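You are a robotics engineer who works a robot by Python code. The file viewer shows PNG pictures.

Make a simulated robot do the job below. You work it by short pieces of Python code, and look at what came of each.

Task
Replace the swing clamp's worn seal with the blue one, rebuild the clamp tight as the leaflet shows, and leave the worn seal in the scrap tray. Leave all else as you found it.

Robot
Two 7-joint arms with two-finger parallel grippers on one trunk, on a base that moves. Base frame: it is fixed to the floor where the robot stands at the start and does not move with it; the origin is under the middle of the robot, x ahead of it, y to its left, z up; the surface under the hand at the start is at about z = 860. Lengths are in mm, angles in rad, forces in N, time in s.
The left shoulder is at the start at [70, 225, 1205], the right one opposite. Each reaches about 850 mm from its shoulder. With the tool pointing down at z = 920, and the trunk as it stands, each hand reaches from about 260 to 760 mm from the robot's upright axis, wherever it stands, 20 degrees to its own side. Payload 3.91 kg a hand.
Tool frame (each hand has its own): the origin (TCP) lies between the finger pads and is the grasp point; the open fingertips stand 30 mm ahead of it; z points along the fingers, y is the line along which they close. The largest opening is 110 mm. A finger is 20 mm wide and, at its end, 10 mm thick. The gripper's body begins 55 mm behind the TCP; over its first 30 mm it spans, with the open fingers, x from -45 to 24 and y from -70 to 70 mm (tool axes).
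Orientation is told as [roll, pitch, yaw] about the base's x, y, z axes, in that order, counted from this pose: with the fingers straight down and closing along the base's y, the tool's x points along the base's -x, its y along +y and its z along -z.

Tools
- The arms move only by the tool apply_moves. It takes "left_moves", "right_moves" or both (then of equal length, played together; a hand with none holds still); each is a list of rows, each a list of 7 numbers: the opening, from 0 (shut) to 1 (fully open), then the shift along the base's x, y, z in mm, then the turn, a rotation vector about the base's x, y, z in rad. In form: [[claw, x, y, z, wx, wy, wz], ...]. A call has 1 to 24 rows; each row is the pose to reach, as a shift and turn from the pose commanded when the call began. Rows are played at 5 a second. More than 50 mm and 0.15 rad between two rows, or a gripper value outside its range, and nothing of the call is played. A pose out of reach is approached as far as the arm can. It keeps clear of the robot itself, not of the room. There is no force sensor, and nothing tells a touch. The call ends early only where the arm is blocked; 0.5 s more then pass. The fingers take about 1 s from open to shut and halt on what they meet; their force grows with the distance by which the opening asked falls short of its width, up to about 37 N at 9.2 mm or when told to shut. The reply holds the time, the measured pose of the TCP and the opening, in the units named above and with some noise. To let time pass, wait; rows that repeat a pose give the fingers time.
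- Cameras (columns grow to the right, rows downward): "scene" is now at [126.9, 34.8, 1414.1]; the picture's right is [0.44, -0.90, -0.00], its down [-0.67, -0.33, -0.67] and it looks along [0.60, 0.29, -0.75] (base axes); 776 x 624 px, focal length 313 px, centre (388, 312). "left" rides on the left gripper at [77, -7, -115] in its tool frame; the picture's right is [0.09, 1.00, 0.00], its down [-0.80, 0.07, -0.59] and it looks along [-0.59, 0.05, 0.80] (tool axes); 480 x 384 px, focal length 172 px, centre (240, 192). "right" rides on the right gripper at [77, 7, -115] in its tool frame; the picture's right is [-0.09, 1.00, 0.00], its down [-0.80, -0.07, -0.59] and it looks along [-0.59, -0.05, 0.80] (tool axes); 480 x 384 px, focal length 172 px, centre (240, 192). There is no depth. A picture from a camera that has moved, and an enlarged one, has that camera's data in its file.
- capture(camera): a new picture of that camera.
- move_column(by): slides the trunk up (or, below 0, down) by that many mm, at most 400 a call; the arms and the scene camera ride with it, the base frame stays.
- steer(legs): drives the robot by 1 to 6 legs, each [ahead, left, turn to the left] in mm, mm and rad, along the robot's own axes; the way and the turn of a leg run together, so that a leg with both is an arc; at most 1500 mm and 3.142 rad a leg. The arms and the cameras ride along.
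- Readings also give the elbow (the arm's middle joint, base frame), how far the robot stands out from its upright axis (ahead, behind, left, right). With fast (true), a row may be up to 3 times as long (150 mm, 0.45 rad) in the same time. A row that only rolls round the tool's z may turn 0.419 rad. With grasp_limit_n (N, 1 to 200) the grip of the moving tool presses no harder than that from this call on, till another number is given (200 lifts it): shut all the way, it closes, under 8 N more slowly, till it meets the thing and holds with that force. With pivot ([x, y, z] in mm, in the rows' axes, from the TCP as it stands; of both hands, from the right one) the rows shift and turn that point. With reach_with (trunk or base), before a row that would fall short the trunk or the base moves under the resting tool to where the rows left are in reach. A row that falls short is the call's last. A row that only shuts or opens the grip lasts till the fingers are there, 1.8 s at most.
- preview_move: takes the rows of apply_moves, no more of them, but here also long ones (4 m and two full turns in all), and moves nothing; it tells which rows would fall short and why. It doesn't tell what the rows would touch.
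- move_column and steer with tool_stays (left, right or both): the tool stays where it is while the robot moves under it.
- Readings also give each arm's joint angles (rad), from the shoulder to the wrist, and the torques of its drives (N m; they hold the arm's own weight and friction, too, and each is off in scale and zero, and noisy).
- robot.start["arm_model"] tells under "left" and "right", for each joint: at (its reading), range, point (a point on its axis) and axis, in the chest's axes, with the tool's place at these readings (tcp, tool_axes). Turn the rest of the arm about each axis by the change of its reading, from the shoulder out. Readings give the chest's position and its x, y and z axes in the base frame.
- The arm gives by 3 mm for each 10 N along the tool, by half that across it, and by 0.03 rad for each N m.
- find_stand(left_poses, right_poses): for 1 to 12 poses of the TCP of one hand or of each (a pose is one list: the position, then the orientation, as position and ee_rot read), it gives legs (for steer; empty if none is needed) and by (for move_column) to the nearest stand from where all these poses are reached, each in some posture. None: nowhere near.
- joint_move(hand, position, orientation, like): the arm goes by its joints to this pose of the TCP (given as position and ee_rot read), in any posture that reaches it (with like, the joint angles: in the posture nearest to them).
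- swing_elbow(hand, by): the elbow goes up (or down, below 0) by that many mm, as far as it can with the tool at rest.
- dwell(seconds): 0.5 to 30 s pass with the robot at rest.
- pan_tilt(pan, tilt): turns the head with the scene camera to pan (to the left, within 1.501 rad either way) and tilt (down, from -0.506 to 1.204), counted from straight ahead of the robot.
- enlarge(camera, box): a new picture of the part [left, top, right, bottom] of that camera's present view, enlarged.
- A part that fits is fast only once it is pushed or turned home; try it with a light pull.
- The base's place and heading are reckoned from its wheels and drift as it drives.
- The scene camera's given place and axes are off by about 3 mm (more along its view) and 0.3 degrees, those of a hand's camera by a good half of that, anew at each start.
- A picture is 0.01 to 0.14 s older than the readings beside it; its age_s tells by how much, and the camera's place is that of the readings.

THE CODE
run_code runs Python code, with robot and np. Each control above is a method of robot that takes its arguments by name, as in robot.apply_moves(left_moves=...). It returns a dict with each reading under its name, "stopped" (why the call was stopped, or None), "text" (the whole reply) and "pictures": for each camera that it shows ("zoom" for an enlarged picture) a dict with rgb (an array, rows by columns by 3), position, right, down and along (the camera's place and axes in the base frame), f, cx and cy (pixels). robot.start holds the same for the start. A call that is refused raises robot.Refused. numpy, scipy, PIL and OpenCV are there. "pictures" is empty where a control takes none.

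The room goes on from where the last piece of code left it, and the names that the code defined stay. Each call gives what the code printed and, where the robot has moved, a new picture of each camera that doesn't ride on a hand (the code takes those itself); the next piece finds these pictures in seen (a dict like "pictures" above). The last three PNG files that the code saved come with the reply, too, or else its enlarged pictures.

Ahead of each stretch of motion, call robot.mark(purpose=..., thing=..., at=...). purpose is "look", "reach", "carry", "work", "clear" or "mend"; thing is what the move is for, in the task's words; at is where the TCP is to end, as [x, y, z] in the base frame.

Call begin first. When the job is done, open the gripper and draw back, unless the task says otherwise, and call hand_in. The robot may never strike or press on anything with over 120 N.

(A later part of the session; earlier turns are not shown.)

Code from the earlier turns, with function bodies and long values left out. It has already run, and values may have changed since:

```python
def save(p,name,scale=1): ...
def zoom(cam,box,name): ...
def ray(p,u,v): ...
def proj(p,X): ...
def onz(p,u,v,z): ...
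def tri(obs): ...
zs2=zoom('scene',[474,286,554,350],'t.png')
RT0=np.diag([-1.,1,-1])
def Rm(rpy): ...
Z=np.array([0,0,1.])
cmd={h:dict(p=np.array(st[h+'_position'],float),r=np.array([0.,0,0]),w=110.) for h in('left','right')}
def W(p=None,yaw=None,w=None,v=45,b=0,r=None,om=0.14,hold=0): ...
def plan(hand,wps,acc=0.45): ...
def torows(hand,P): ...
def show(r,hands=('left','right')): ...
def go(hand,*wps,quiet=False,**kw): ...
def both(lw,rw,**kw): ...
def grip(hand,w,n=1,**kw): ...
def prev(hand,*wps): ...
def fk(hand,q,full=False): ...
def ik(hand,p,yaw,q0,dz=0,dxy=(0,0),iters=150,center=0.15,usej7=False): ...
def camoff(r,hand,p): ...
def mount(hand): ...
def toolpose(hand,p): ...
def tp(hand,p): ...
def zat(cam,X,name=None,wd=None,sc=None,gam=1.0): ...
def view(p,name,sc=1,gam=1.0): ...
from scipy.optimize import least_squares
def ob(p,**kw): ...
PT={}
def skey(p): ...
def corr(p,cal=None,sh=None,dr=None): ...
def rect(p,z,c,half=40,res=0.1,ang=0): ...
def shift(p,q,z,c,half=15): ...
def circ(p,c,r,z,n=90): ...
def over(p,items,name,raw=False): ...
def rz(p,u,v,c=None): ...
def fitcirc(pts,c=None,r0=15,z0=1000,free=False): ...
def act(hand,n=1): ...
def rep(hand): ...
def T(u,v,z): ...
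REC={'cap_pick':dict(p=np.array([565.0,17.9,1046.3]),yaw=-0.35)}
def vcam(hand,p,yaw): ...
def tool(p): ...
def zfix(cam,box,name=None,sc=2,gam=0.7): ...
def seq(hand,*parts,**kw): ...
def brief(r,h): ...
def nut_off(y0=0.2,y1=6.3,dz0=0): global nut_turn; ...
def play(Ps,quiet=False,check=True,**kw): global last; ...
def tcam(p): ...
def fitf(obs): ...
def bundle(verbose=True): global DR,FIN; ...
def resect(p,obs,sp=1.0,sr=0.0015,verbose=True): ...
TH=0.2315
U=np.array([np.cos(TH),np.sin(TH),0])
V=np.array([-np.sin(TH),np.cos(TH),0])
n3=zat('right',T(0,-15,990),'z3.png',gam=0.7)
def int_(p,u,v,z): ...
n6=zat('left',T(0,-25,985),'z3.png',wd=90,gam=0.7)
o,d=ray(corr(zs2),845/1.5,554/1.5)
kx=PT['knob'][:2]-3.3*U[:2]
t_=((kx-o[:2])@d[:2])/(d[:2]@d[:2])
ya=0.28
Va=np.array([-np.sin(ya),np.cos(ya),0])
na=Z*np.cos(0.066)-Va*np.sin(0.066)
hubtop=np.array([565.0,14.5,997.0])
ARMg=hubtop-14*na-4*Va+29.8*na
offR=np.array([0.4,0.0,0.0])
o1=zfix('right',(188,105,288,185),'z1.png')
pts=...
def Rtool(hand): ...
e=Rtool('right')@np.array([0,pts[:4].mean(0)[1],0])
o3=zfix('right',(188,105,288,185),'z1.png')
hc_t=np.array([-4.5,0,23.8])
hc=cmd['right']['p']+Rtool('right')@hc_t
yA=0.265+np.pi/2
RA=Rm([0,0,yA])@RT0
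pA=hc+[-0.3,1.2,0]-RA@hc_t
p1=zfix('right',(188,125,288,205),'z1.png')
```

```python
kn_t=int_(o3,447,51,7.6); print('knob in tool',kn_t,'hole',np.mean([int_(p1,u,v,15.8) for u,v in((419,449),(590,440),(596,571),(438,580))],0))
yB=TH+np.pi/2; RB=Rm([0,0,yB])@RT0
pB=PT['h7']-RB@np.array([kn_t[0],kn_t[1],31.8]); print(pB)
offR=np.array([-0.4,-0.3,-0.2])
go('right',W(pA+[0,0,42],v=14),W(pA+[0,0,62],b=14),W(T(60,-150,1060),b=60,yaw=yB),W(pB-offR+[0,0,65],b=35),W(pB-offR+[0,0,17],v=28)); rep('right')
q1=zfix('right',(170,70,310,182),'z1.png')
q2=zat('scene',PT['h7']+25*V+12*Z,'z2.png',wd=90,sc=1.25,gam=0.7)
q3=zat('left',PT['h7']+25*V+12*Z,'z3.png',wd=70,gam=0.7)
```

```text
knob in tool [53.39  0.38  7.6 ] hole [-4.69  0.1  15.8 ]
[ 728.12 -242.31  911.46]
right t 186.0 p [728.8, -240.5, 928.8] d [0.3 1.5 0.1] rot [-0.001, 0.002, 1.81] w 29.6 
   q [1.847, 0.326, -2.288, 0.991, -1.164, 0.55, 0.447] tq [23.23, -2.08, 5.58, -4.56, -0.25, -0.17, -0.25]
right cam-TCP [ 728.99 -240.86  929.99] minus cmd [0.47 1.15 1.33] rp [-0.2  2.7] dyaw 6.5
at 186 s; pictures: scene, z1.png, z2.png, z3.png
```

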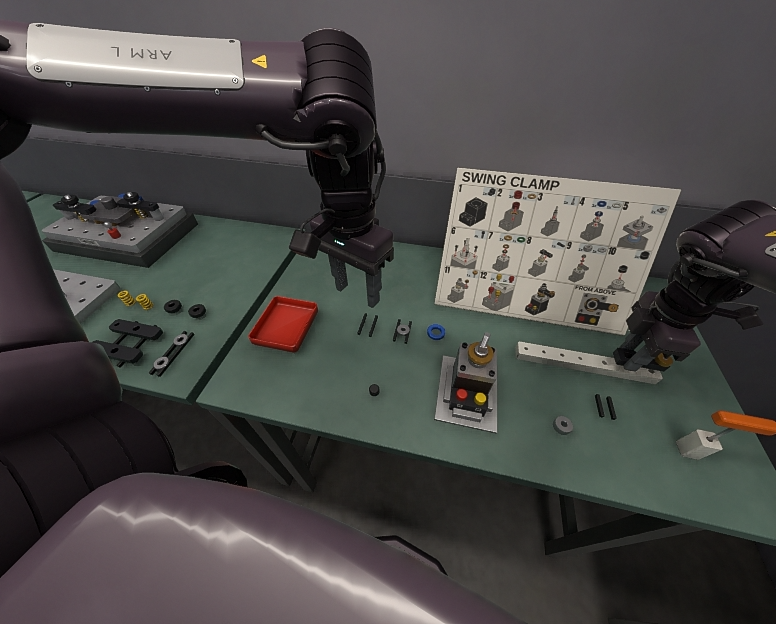

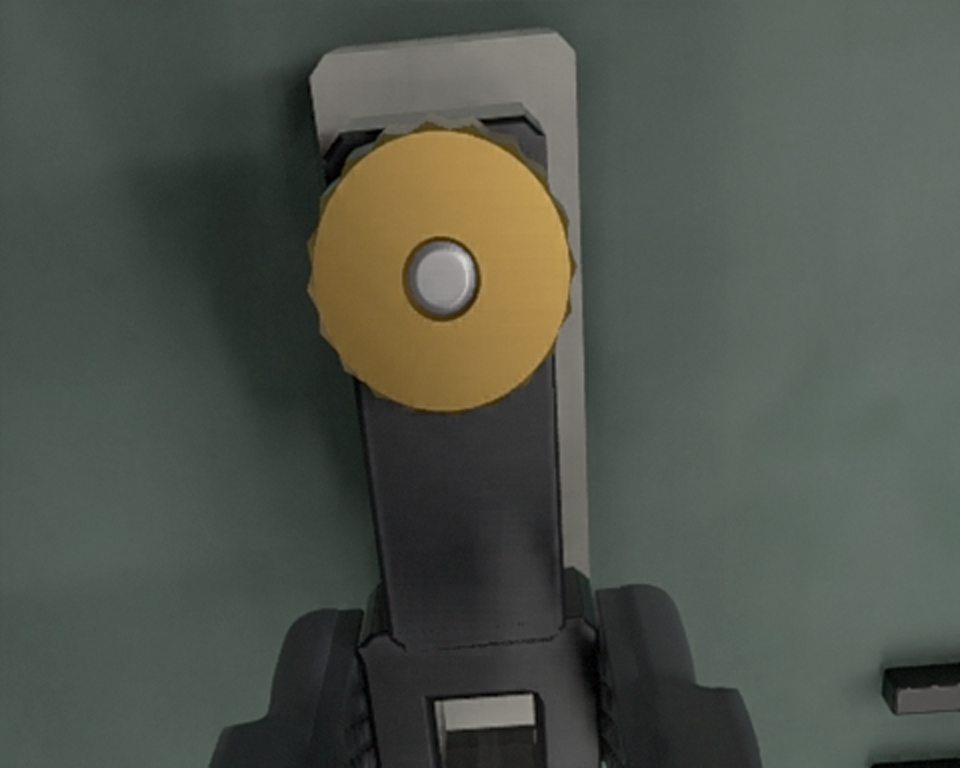

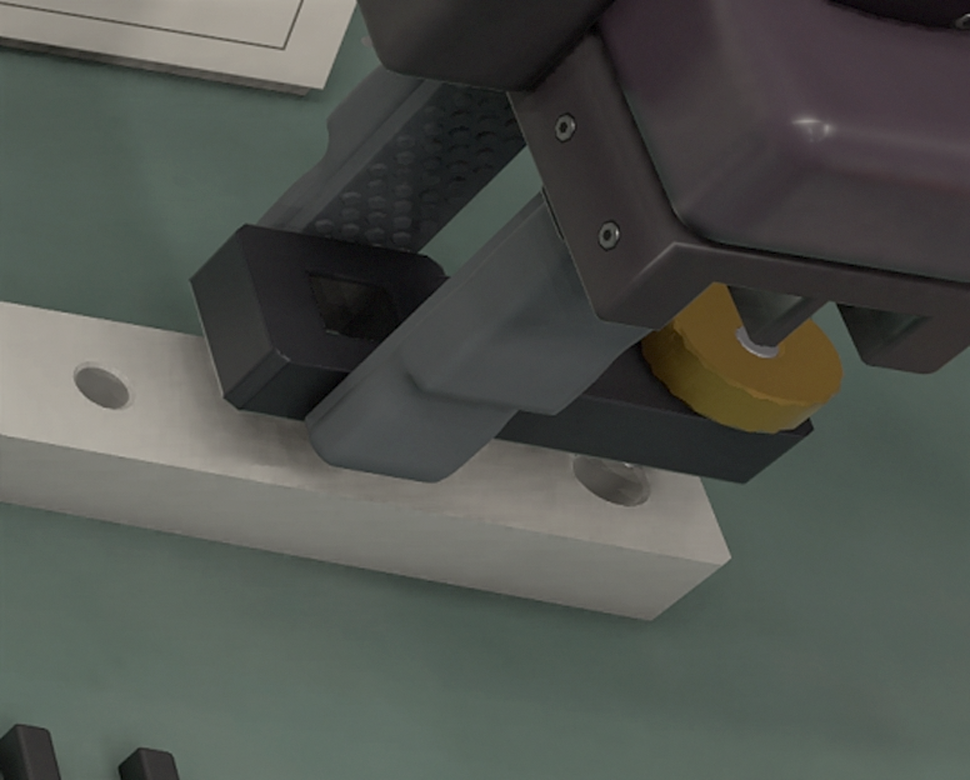

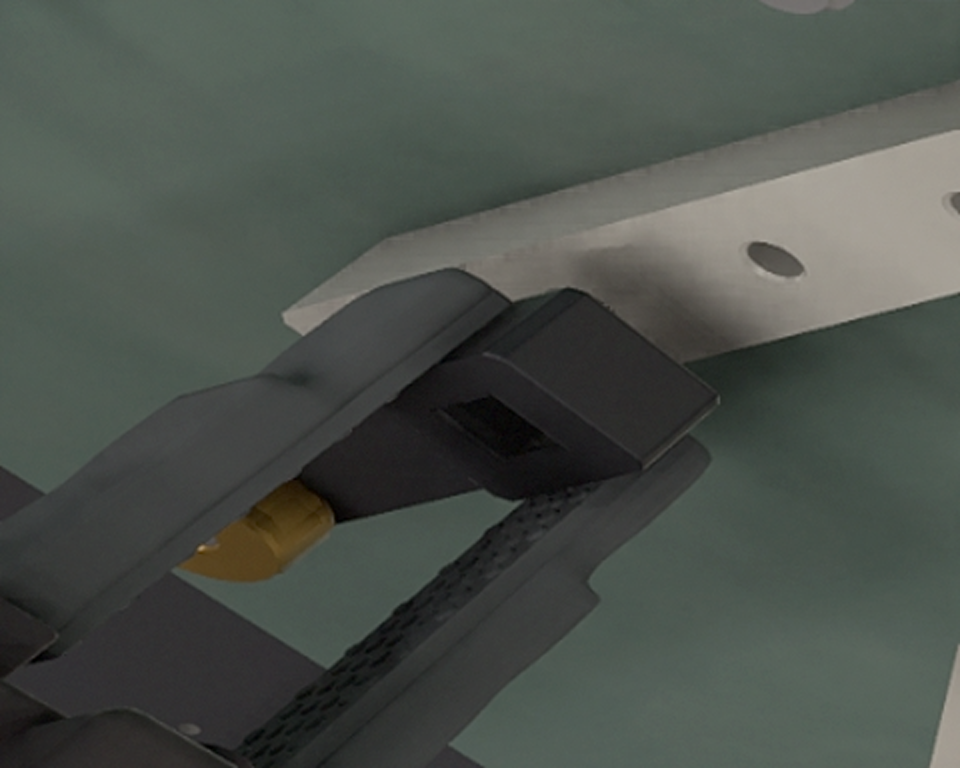

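```python
zr_=PT['h7'][2]
h7s=onz(corr(q2),612,479,zr_); e1_=onz(corr(q2),731,557,zr_); e2_=onz(corr(q2),700,477,zr_); print(h7s,(e1_-h7s)@V,(e1_-h7s)@U,(e2_-h7s)@V, 'dia',np.linalg.norm(onz(corr(q2),574,465,zr_)-onz(corr(q2),650,492,zr_)))
pts=np.array([int_(q1,u,v,49.2) for u,v in((326,57),(557,36),(310,77),(576,52),(589,578),(326,170))]); print(pts)
print('knob',int_(q1,442,277,7.6))
```

```text
[ 740.18 -294.97  879.66] -15.428671946977397 -12.748045973397492 -15.601816779165187 dia 11.9561471766557
[[ 70.08 -12.62  49.2 ]
 [ 69.8   14.4   49.2 ]
 [ 68.29 -14.82  49.2 ]
 [ 68.06  16.53  49.2 ]
 [  2.17  16.03  49.2 ]
 [ 58.61 -14.51  49.2 ]]
knob [53.34  0.31  7.6 ]
at 186 s; pictures: none, as the robot has not moved
```

```python
e=Rtool('right')@np.array([1.05,0.5,0]); c=cmd['right']['p']
go('right',W(c+e+[0,0,-4],v=10,b=2),W(c+e+[0,0,-17.6],v=8)); rep('right')
REC['arm_put']=dict(p=cmd['right']['p'].copy(),yaw=yB)
q4=zfix('right',(170,90,310,202),'z1.png')
robot.mark(purpose='clear',thing='clamp arm',at=T(0,-220,1060).tolist())
grip('right',44,quiet=True)
q5=zfix('right',(170,90,310,202),'z2.png')
q6=zat('scene',PT['h7']+25*V+12*Z,'z3.png',wd=90,sc=1.25,gam=0.7)
```

```text
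right t 187.1 p [728.3, -242.0, 911.4] d [0.  1.1 0.3] rot [0.002, 0.007, 1.81] w 29.6 
   q [1.812, 0.325, -2.288, 0.981, -1.141, 0.527, 0.452] tq [22.05, -1.85, 5.06, -3.66, -0.1, 0.1, -0.26]
right cam-TCP [ 729.66 -242.49  911.51] minus cmd [1.38 0.66 0.45] rp [0.2 9. ] dyaw 7.4
at 188 s; pictures: scene, z1.png, z2.png, z3.png
```

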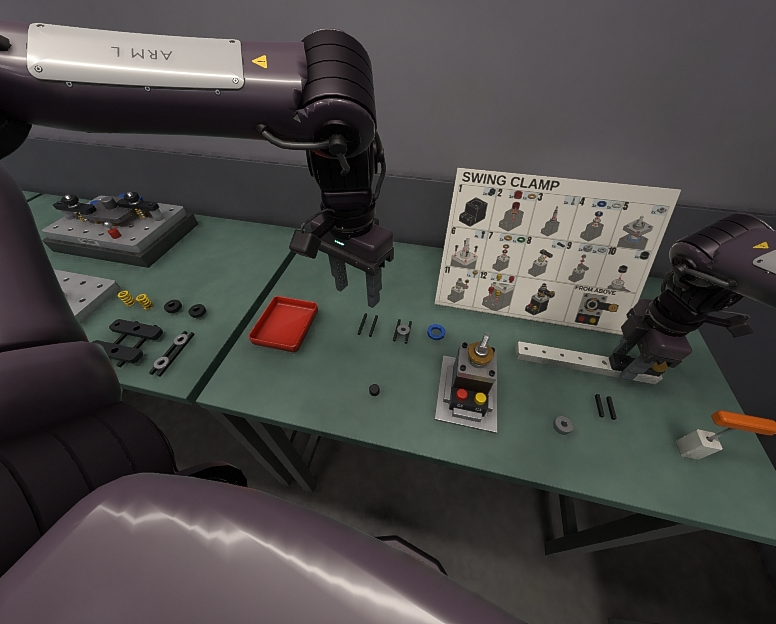

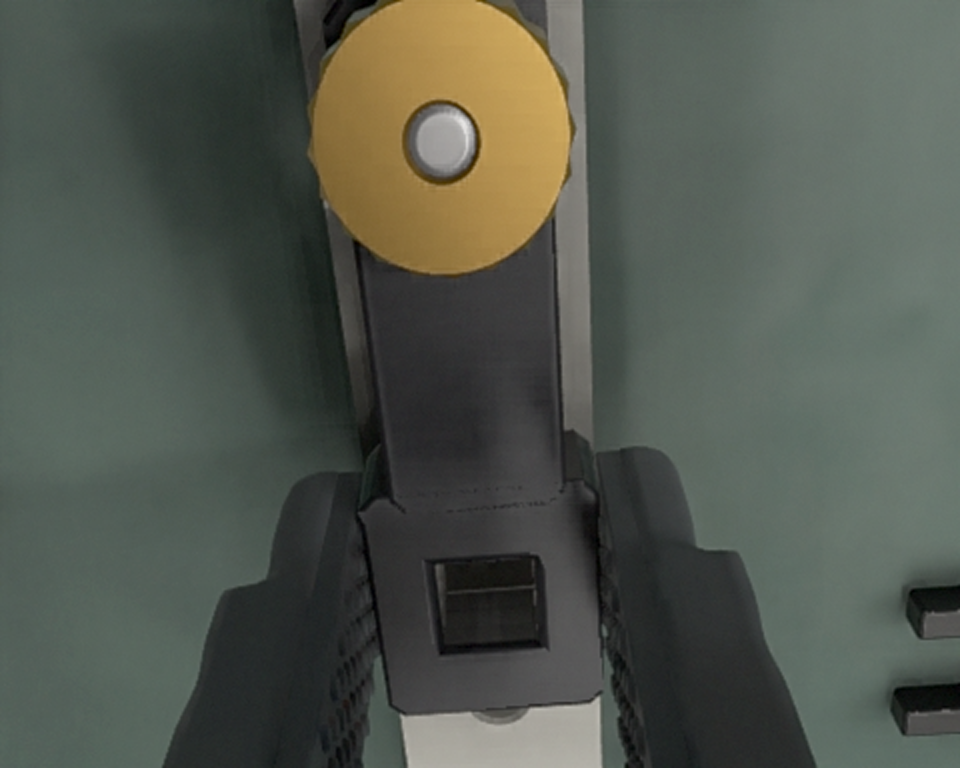

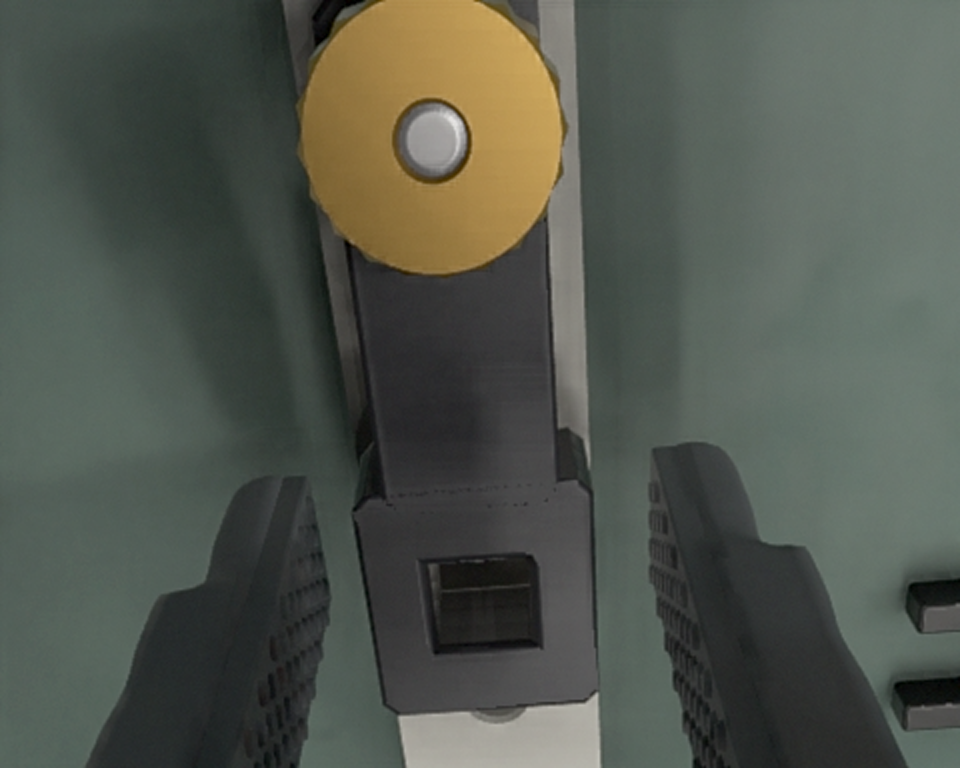

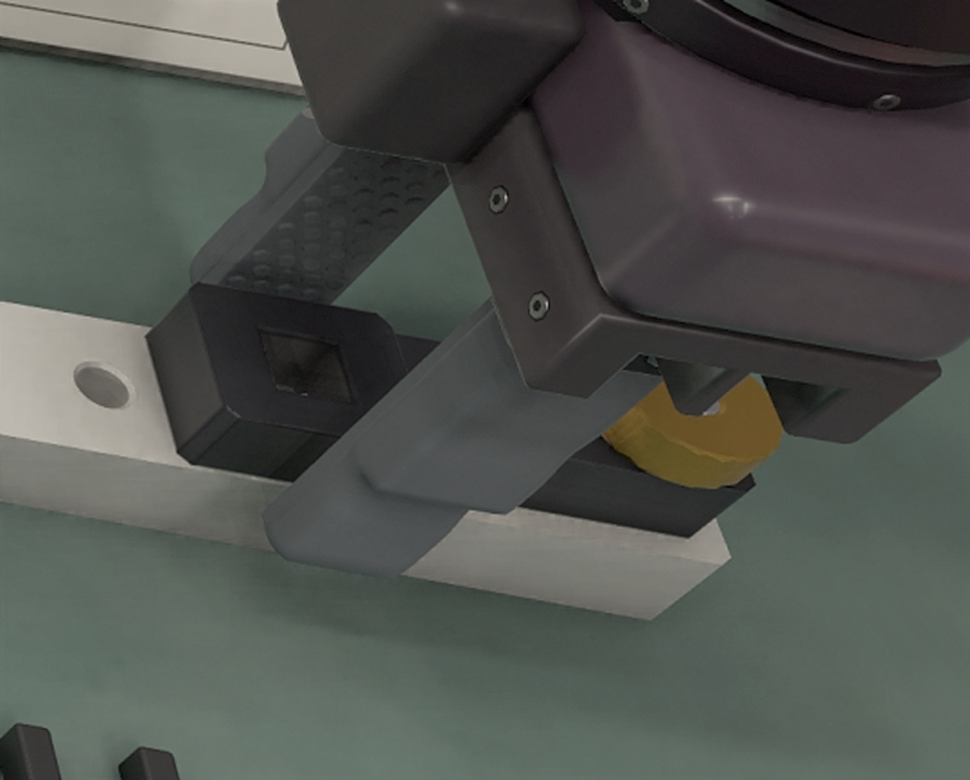

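```python
KH=PT['keyhole'].copy(); c=cmd['right']['p']
go('right',W(c+[0,0,50],b=25),W([690,-275,1045],b=60),W([KH[0],KH[1],1042],w=36)); rep('right')
r1=zat('left',T(0,0,985),'z1.png',gam=0.7)
r2=zat('scene',T(0,0,985),'z2.png',wd=70,sc=1.25,gam=0.7)
r3=zfix('right',(160,70,320,198),'z3.png')
```

```text
right t 189.9 p [612.7, -351.5, 1042.9] d [1.6 0.4 0.9] rot [0.002, -0.005, 1.804] w 36.7 
   q [2.272, 0.845, -2.288, 1.557, -1.419, 0.449, 0.349] tq [15.49, -5.17, 7.67, -2.3, -0.22, -0.2, -0.26]
right cam-TCP [ 613.55 -351.49 1042.1 ] minus cmd [2.43 0.44 0.1 ] rp [ 3.2 -5.4] dyaw 2.0
at 190 s; pictures: scene, z1.png, z2.png, z3.png
```

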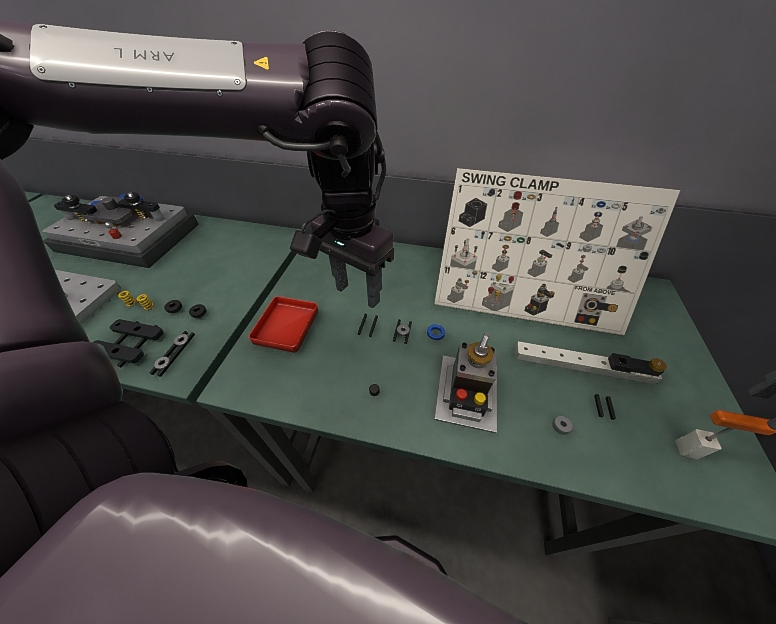

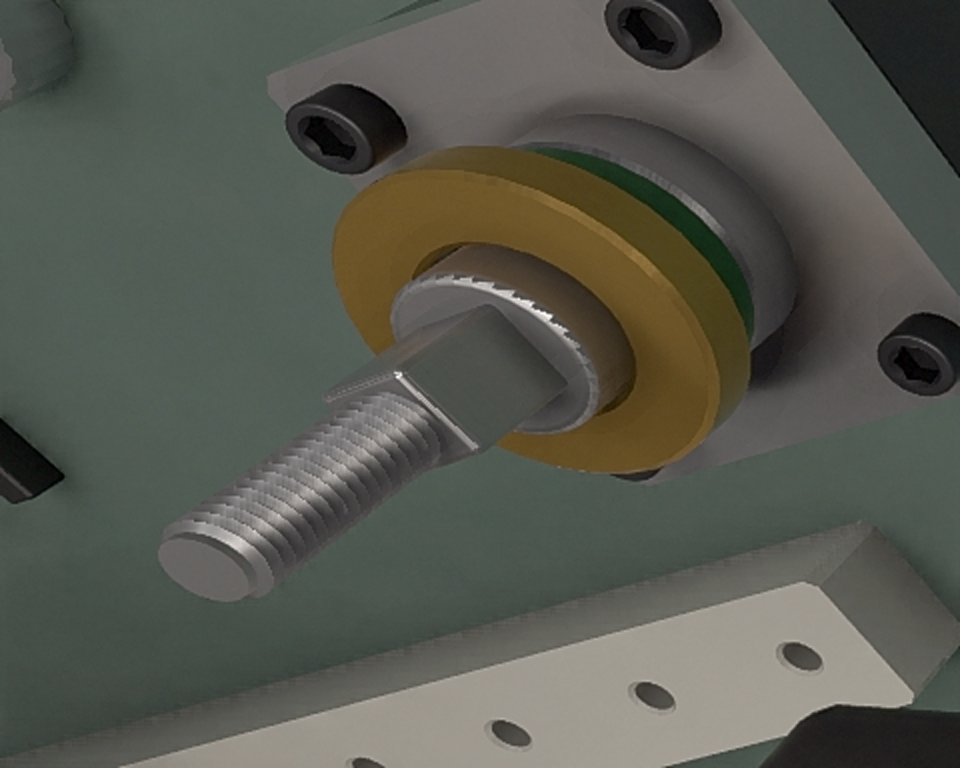

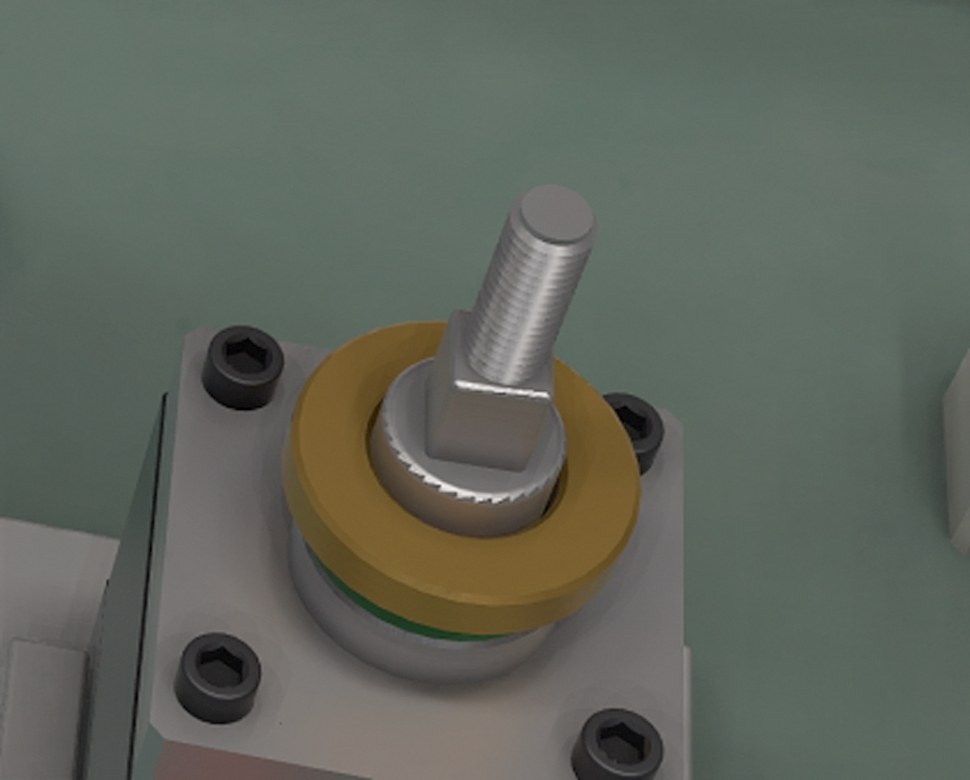

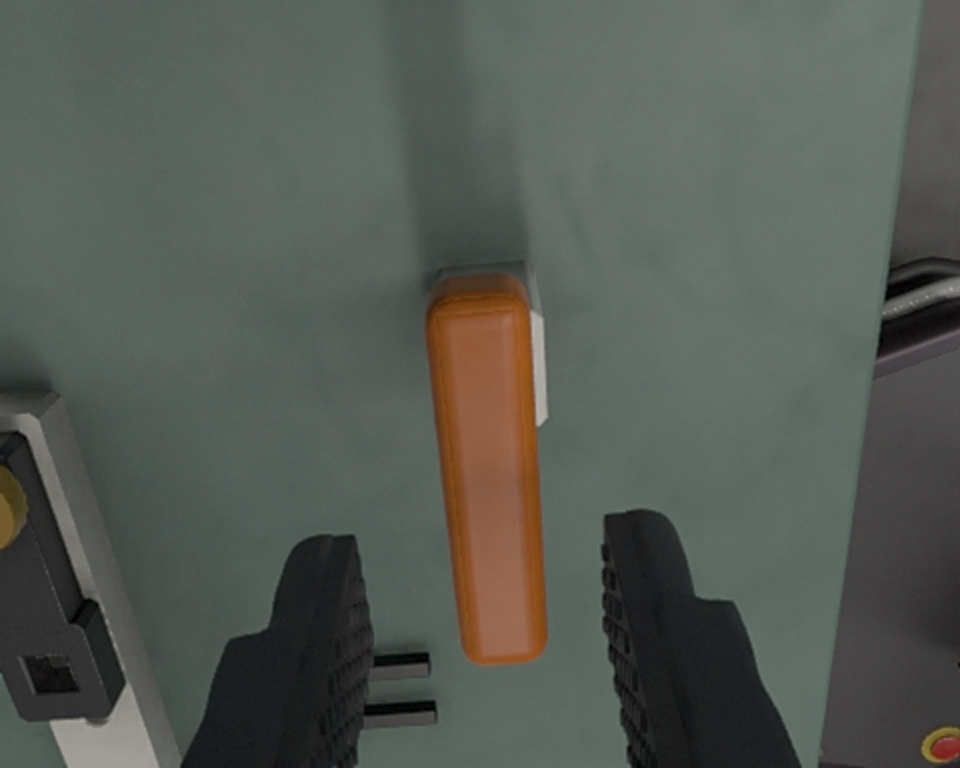

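```python
ob(r1,scrNL=(649,28),scrNR=(329,133),scrFL=(915,359),stud3=(205,566),h1=(800,657),h2=(653,696),h3=(508,734))
ob(r2,scrFL=(247,358),scrNL=(221,667),scrNR=(622,743),stud3=(557,213))
bundle(False); print(PT['stud3'])
AXc=np.mean([PT['scr'+k] for k in('NL','NR','FR','FL')],0)
print('brass top edge',fitcirc([(r1,332,255),(r1,440,167),(r1,620,235),(r1,720,390),(r1,620,473),(r2,293,450),(r2,400,580),(r2,500,605),(r2,640,490),(r2,420,322)],r0=21,z0=975,free=True))
print('brass bottom',fitcirc([(r1,500,146),(r1,650,205),(r1,750,350),(r2,480,634),(r2,370,600),(r2,570,618),(r2,285,490)],r0=21,z0=968,free=True))
print('shoulder',fitcirc([(r1,391,315),(r1,460,275),(r1,570,335),(r1,599,400),(r1,545,433),(r2,381,420),(r2,470,503),(r2,566,445),(r2,430,358)],r0=10,z0=981,free=True))
print('green bottom/boss top',fitcirc([(r1,580,153),(r1,690,208),(r1,752,300),(r2,450,639),(r2,370,612),(r2,330,578)],r0=15,z0=958))
print('boss top outer',fitcirc([(r1,570,142),(r1,700,205),(r1,756,300),(r2,450,650),(r2,370,625)],r0=17,z0=958))
print('boss bottom',fitcirc([(r1,600,114),(r1,730,175),(r1,796,280),(r2,440,682),(r2,340,645),(r2,520,660)],r0=17,z0=950,free=True))
sq=[tri([(corr(r1),*a),(corr(r2),*b)]) for a,b in(((399,373),(456,388)),((477,449),(452,316)),((327,401),(551,398)),((491,305),(430,455)))]; print(sq)
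print('square yaw',np.arctan2(*(sq[1][0]-sq[0][0])[1::-1]),np.arctan2(*(sq[0][0]-sq[2][0])[1::-1])-np.pi/2)
```

```text
cost 94.0 n 366 finger [ 9.12  0.93 29.64]
scene [2.41 1.03 2.6 ] [ 3.53 -2.62 -5.16] sd [0.71 0.78 0.84] [1.27 1.31 1.  ]
left [-0.04 -0.16  1.24] [-3.88  1.31 -1.69] sd [0.18 0.42 0.58] [1.12 1.01 0.97]
right [-0.85  0.02 -0.83] [-1.07  2.01 -1.65] sd [0.2  0.41 0.49] [1.07 1.08 0.91]
axis [564.35  17.17 955.1 ] angle 0.2323542877168235
[ 564.48   16.81 1022.39]
brass top edge (array([ 20.87, 973.67, 564.68,  16.51]), np.float64(0.28))
brass bottom (array([ 21.03, 967.16, 564.83,  16.29]), np.float64(0.2))
shoulder (array([ 10.91, 980.23, 564.62,  16.87]), np.float64(0.48))
green bottom/boss top (array([ 17.16, 960.5 ]), np.float64(0.33))
boss top outer (array([ 17.76, 959.55]), np.float64(0.74))
boss bottom (array([ 17.62, 952.03, 564.16,  17.05]), np.float64(0.35))
[(array([558.1,  20.4, 994.9]), array([0.44, 0.44])), (array([568. ,  23.6, 995.2]), array([0.5, 0.5])), (array([561.3,  10.1, 994.9]), array([0.25, 0.25])), (array([558. ,  20.6, 980.6]), array([0.06, 0.06]))]
square yaw 0.31263226607944766 0.30122557786238
at 190 s; pictures: none, as the robot has not moved
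```

```python
ROD=np.array([564.6,16.7,0]); offL=np.array([-1.6,0.0,0.6])
robot.mark(purpose='reach',thing='brass ring',at=(ROD+997*Z).tolist())
go('left',W(ROD-offL+[0,0,1072],yaw=-0.35,b=18),W(ROD-offL+[0,0,1010],v=30,b=3),W(ROD-offL+[0,0,997],v=14,w=54)); rep('left')
s1=zfix('left',(190,120,290,200),'z1.png')
s2=zat('scene',T(0,0,975),'z2.png',wd=80,sc=1.25,gam=0.7)
def fit_t(p,pts,r=None,z=None,r0=20,z0=25):
    def f(x):
        rr=x[2] if r is None else r; zz=x[3] if z is None else z
        return np.r_[[np.linalg.norm(int_(p,u,v,zz)[:2]-x[:2])-rr for u,v in pts],1e-4*(x[2]-r0),1e-4*(x[3]-z0)]
    s=least_squares(f,[0,0,r0,z0]); x=s.x
    return np.array([x[0],x[1],x[2] if r is None else r,x[3] if z is None else z]).round(2),np.abs(s.fun).max().round(2)
```

```text
left t 193.7 p [564.5, 15.5, 996.6] d [-1.7 -1.2  0.2] rot [-0.003, 0.0, -0.349] w 54.4 
   q [2.129, 0.218, -2.077, 1.709, -1.126, 0.485, 2.686] tq [16.14, 1.9, 6.47, -4.62, 0.12, 0.02, 0.03]
left cam-TCP [563.8   16.62 996.03] minus cmd [-2.4  -0.08 -0.37] rp [-1.2  0.8] dyaw 3.3
at 194 s; pictures: scene, z1.png, z2.png
```

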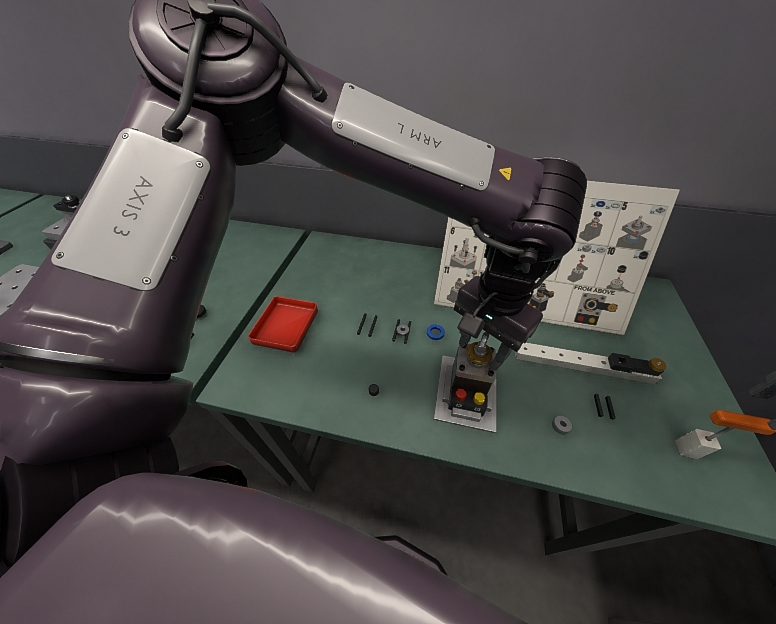

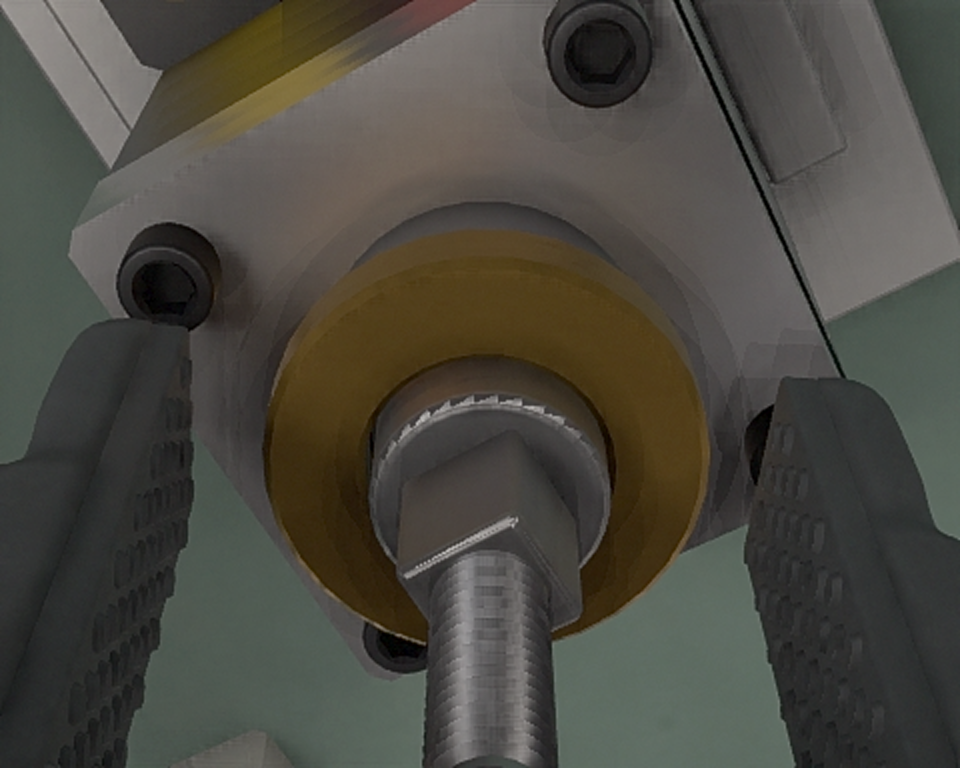

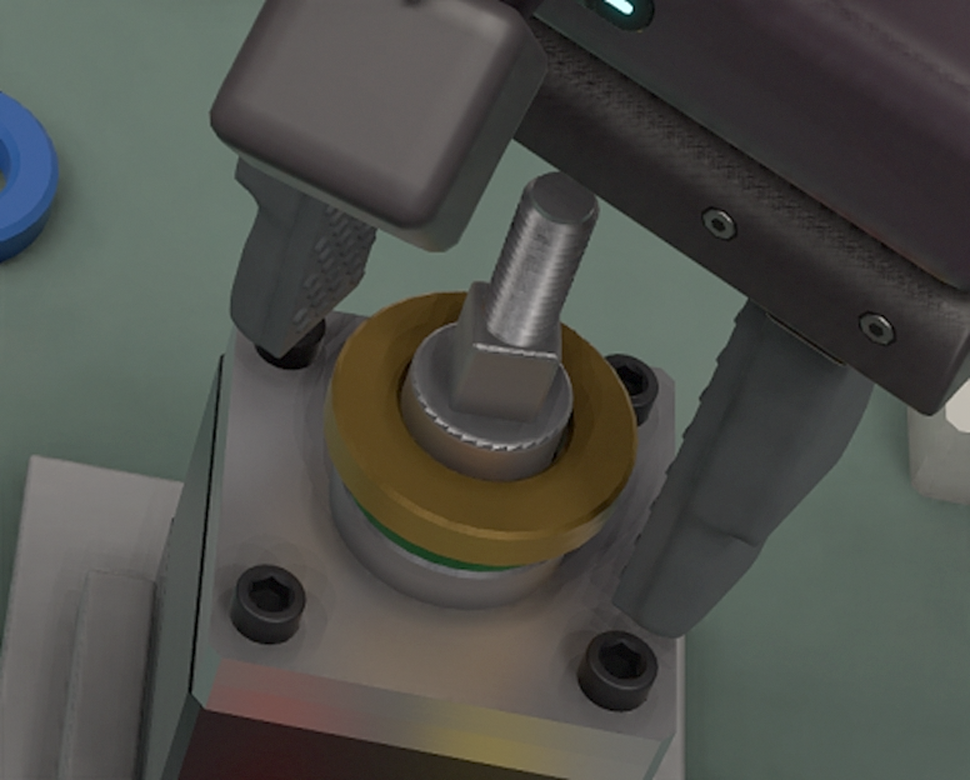

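```python
f_=fit_t(s1,[(266,440),(709,445),(480,258),(400,635),(600,622),(320,325),(660,335)],z=22.8); print(f_)
print('rod',fit_t(s1,[(369,505),(611,490),(490,394),(400,440),(585,440),(395,570),(590,555)],z=16.3))
ob(s1,scrNL=(599,53),scrNR=(165,290),plateFL=(962,258))
e=Rtool('left')@np.array([f_[0][0],f_[0][1],0]); print(e)
c=cmd['left']['p']+e
P=np.array([np.r_[c,0,0,-0.35,48],np.r_[c,0,0,-0.35,0]]); play({'left':P})
REC['brass_pick']=dict(p=c.copy(),yaw=-0.35)
s3=zfix('left',(190,120,290,200),'z1.png')
pbr=T(5,215,0)
robot.mark(purpose='carry',thing='brass ring',at=(pbr+890.5*Z).tolist())
go('left',W(c+[0,0,18],v=8))
s4=zfix('left',(190,120,290,200),'z2.png')
s5=zat('scene',T(0,0,975),'z3.png',wd=80,sc=1.25,gam=0.7)
```

```text
(array([ 0.42,  0.7 , 20.77, 22.8 ]), np.float64(0.15))
rod (array([ 0.29,  0.98, 10.92, 16.3 ]), np.float64(0.46))
[-0.15  0.8   0.  ]
left t 194.9 p [565.0, 16.6, 998.4] d [-1.  -0.9  2. ] rot [-0.001, 0.002, -0.351] w 39.9 
   q [2.129, 0.22, -2.077, 1.709, -1.127, 0.489, 2.681] tq [14.77, 2.42, 5.67, -4.55, -0.19, -0.05, 0.01]
left t 195.9 p [565.2, 17.7, 1016.0] d [-0.8  0.2  1.6] rot [0.0, 0.002, -0.351] w 39.9 
   q [2.159, 0.225, -2.058, 1.703, -1.157, 0.522, 2.67] tq [15.63, 1.88, 6.59, -5.34, -0.02, 0.03, 0.0]
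at 196 s; pictures: scene, z1.png, z2.png, z3.png
```

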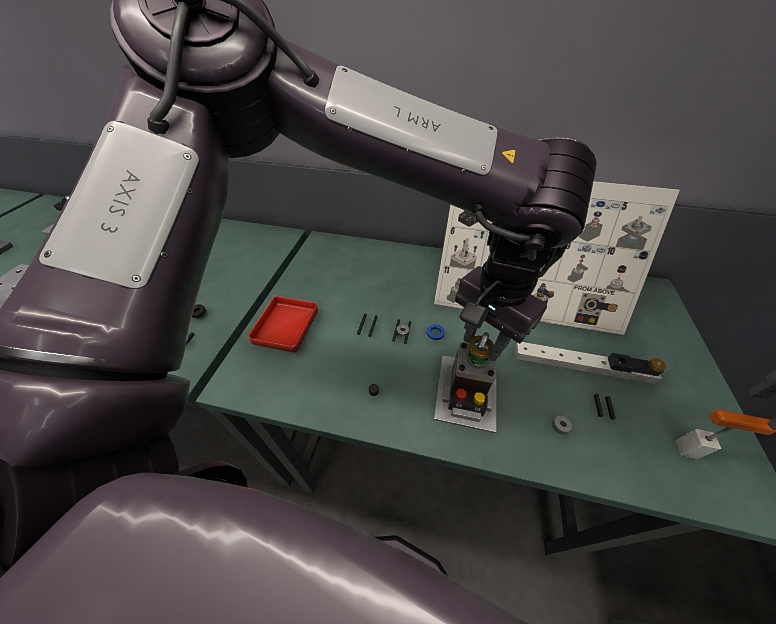

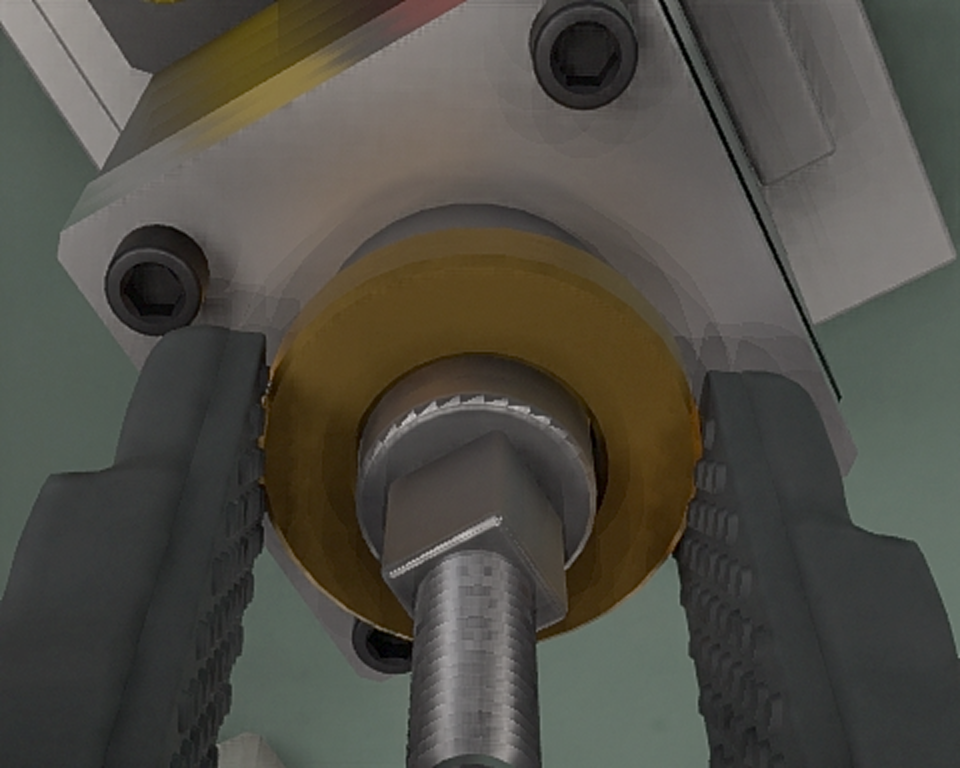

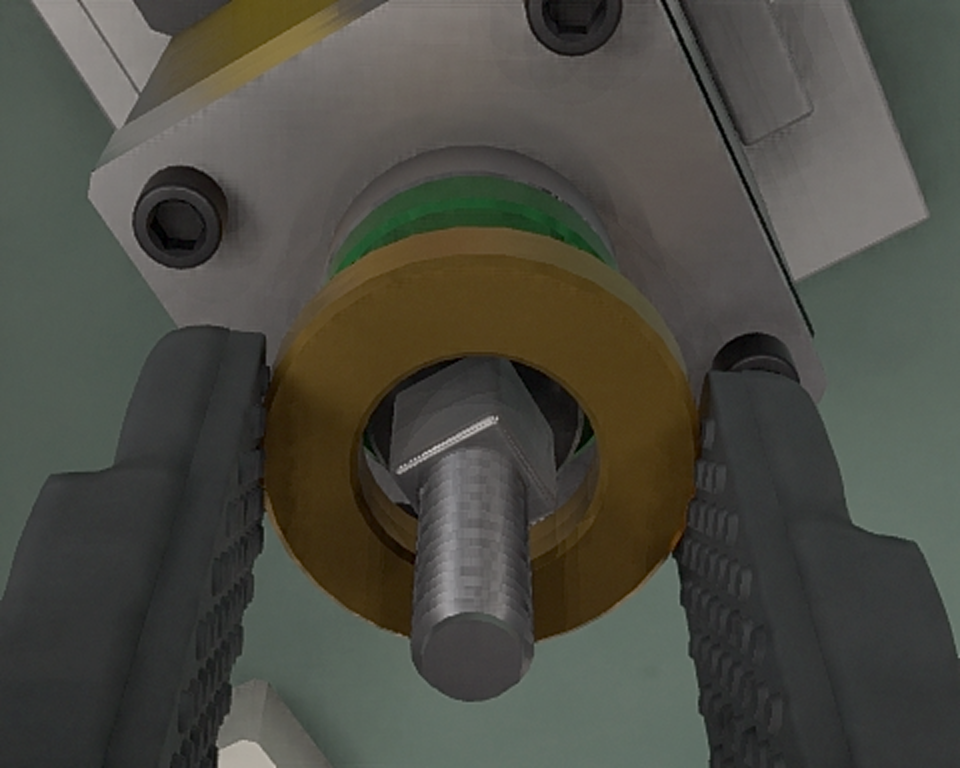

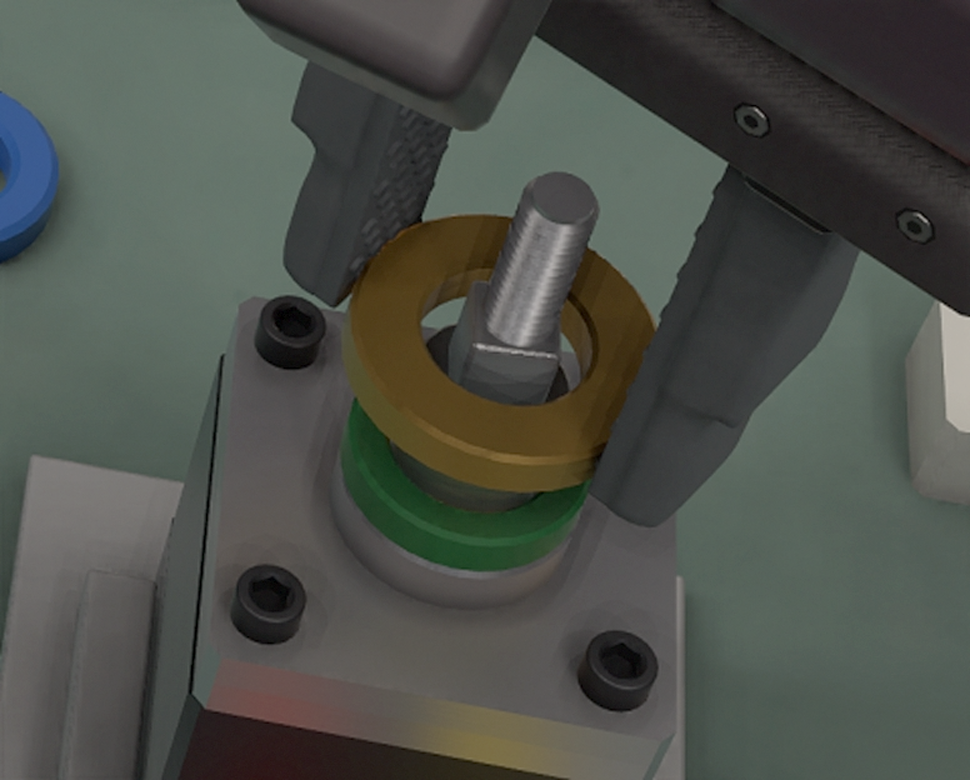

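```python
go('left',W(c+[0,0,55],v=22),W(c+[0,0,80],b=14),W(T(5,130,1062),b=55),W(pbr-offL+[0,0,935],b=35),W(pbr-offL+[0,0,897],v=30),W(pbr-offL+[0,0,890.0],v=7)); rep('left')
REC['brass_put']=dict(p=cmd['left']['p'].copy(),yaw=-0.35)
t1=zfix('left',(190,120,290,200),'z1.png')
robot.mark(purpose='clear',thing='brass ring',at=(pbr+930*Z).tolist())
grip('left',52,quiet=True)
t2=zfix('left',(190,120,290,200),'z2.png')
t3=zat('scene',T(0,0,975),wd=70,sc=1.25,gam=0.7)
robot.mark(purpose='reach',thing='green ring',at=(ROD+990.5*Z).tolist())
c2_=cmd['left']['p']; g0=REC['brass_pick']['p']*[1,1,0]
go('left',W(c2_+[0,0,45],b=25),W(T(5,120,1066),b=55),W(g0+[0,0,1072],b=16,w=46),W(g0+[0,0,1005],v=30,b=3),W(g0+[0,0,990.0],v=14)); rep('left')
t4=zfix('left',(190,120,290,200),'z3.png')
t5=zat('scene',T(0,0,970),wd=80,sc=1.25,gam=0.7)
```

```text
left t 198.7 p [519.7, 228.3, 892.1] d [-1.9  0.9  2.7] rot [-0.001, 0.001, -0.349] w 39.9 
   q [1.951, 0.892, -2.225, 2.002, -1.154, 0.07, 2.269] tq [12.28, -2.87, 6.71, -1.61, 0.31, 0.13, 0.05]
left cam-TCP [519.92 229.11 891.31] minus cmd [-1.72  1.7   1.91] rp [-1.6  1. ] dyaw 1.1
left t 204.1 p [564.4, 18.4, 991.4] d [-1.6  0.9  1.4] rot [-0.005, 0.001, -0.345] w 46.1 
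   q [2.121, 0.222, -2.086, 1.714, -1.112, 0.475, 2.688] tq [16.43, 2.52, 6.92, -4.31, -0.04, 0.07, 0.06]
left cam-TCP [563.87  16.4  990.41] minus cmd [-2.18 -1.1   0.41] rp [-3.5  2.1] dyaw 3.0
at 204 s; pictures: scene, z1.png, z2.png, z3.png
```

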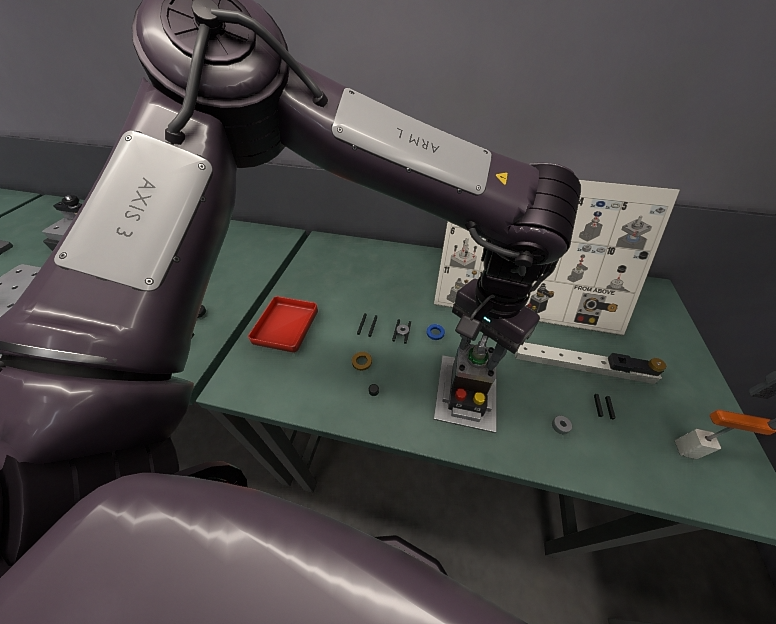

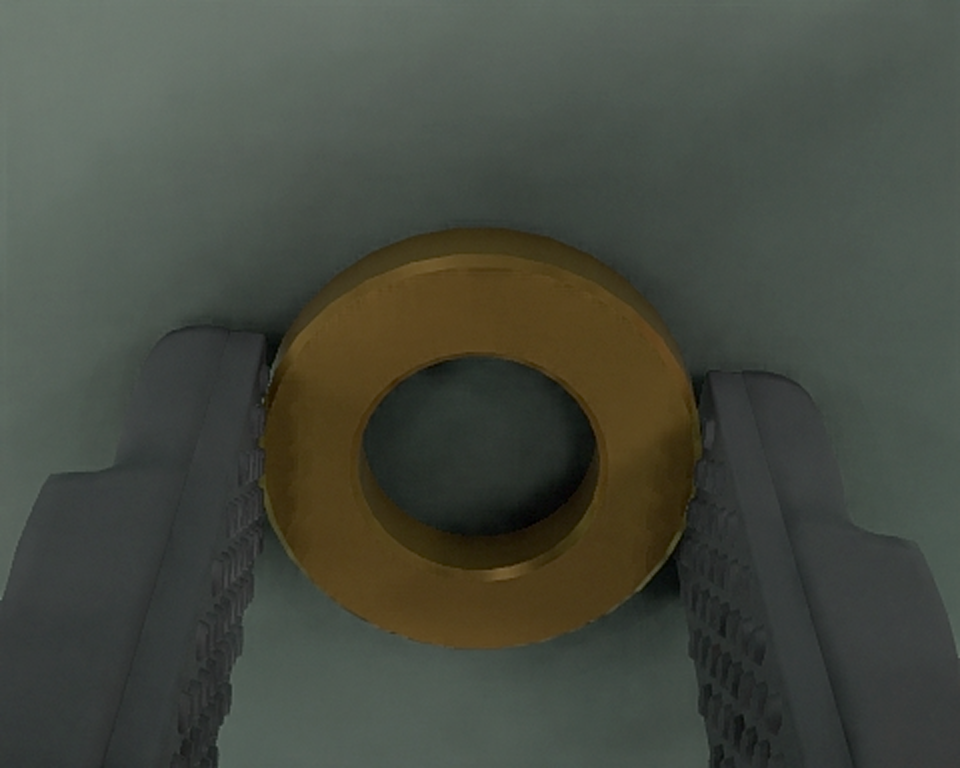

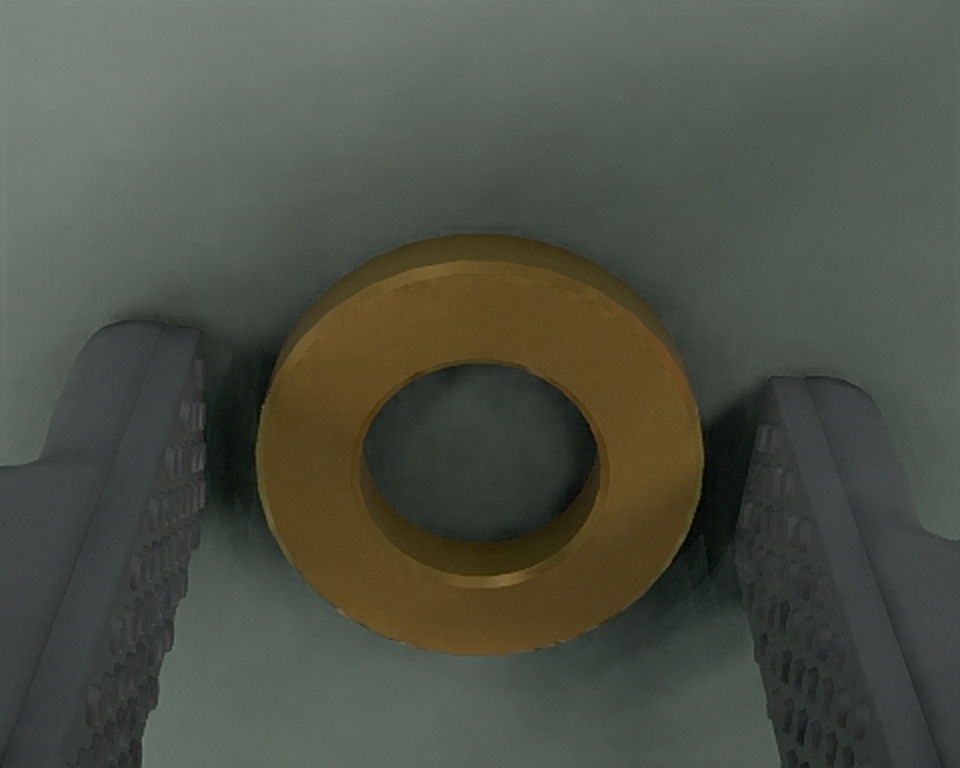

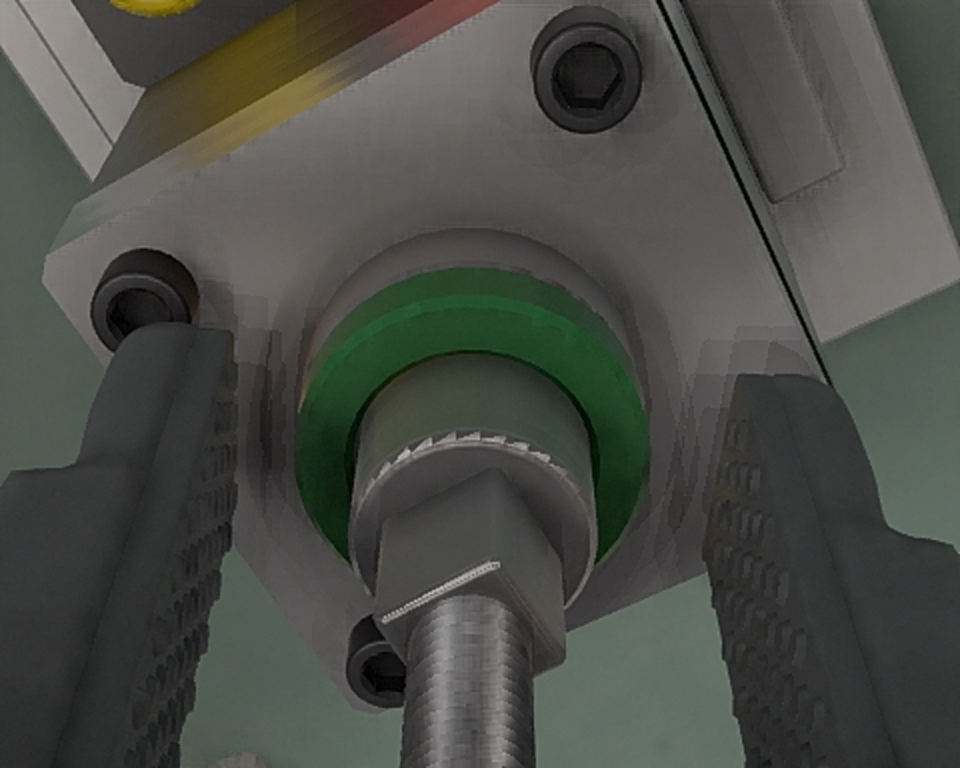

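```python
view(t3,'z1.png'); view(t5,'z2.png')
resect(t4,[(PT['scrNL'],586,77),(PT['scrNR'],143,314),(PT['scrFR'],382,671)],sp=0.7)
P,R=tool(t4); print(P)
print('green top',fit_t(t4,[(296,450),(651,465),(475,296),(350,350),(610,360),(320,530),(630,525)],z=P[2]-966))
print('green bottom',fit_t(t4,[(475,267),(370,303),(590,312)],r=16.8))
print(fitcirc([(t4,296,450),(t4,651,465),(t4,475,296),(t4,350,350),(t4,610,360),(s5,345,440),(s5,480,538),(s5,400,512),(s5,560,518)],r0=17,z0=966,free=True))
print(fitcirc([(t4,475,267),(t4,370,303),(t4,590,312),(s5,480,570),(s5,400,548),(s5,550,552),(r1,580,153),(r1,690,208),(r1,752,300)],r0=17,z0=960,free=True))
```

```text
resect left [0.94 0.94 0.31] [ 0.68 -0.02  2.34] res px 4.6
[564.85  17.59 990.71]
green top (array([-0.21, -0.43, 16.7 , 24.71]), np.float64(0.38))
green bottom (array([-5.32,  0.09, 16.8 , 44.42]), np.float64(0.0))
(array([ 16.73, 966.62, 564.53,  17.34]), np.float64(0.51))
(array([ 16.83, 959.43, 564.66,  16.68]), np.float64(0.47))
at 204 s; pictures: z1.png, z2.png
```

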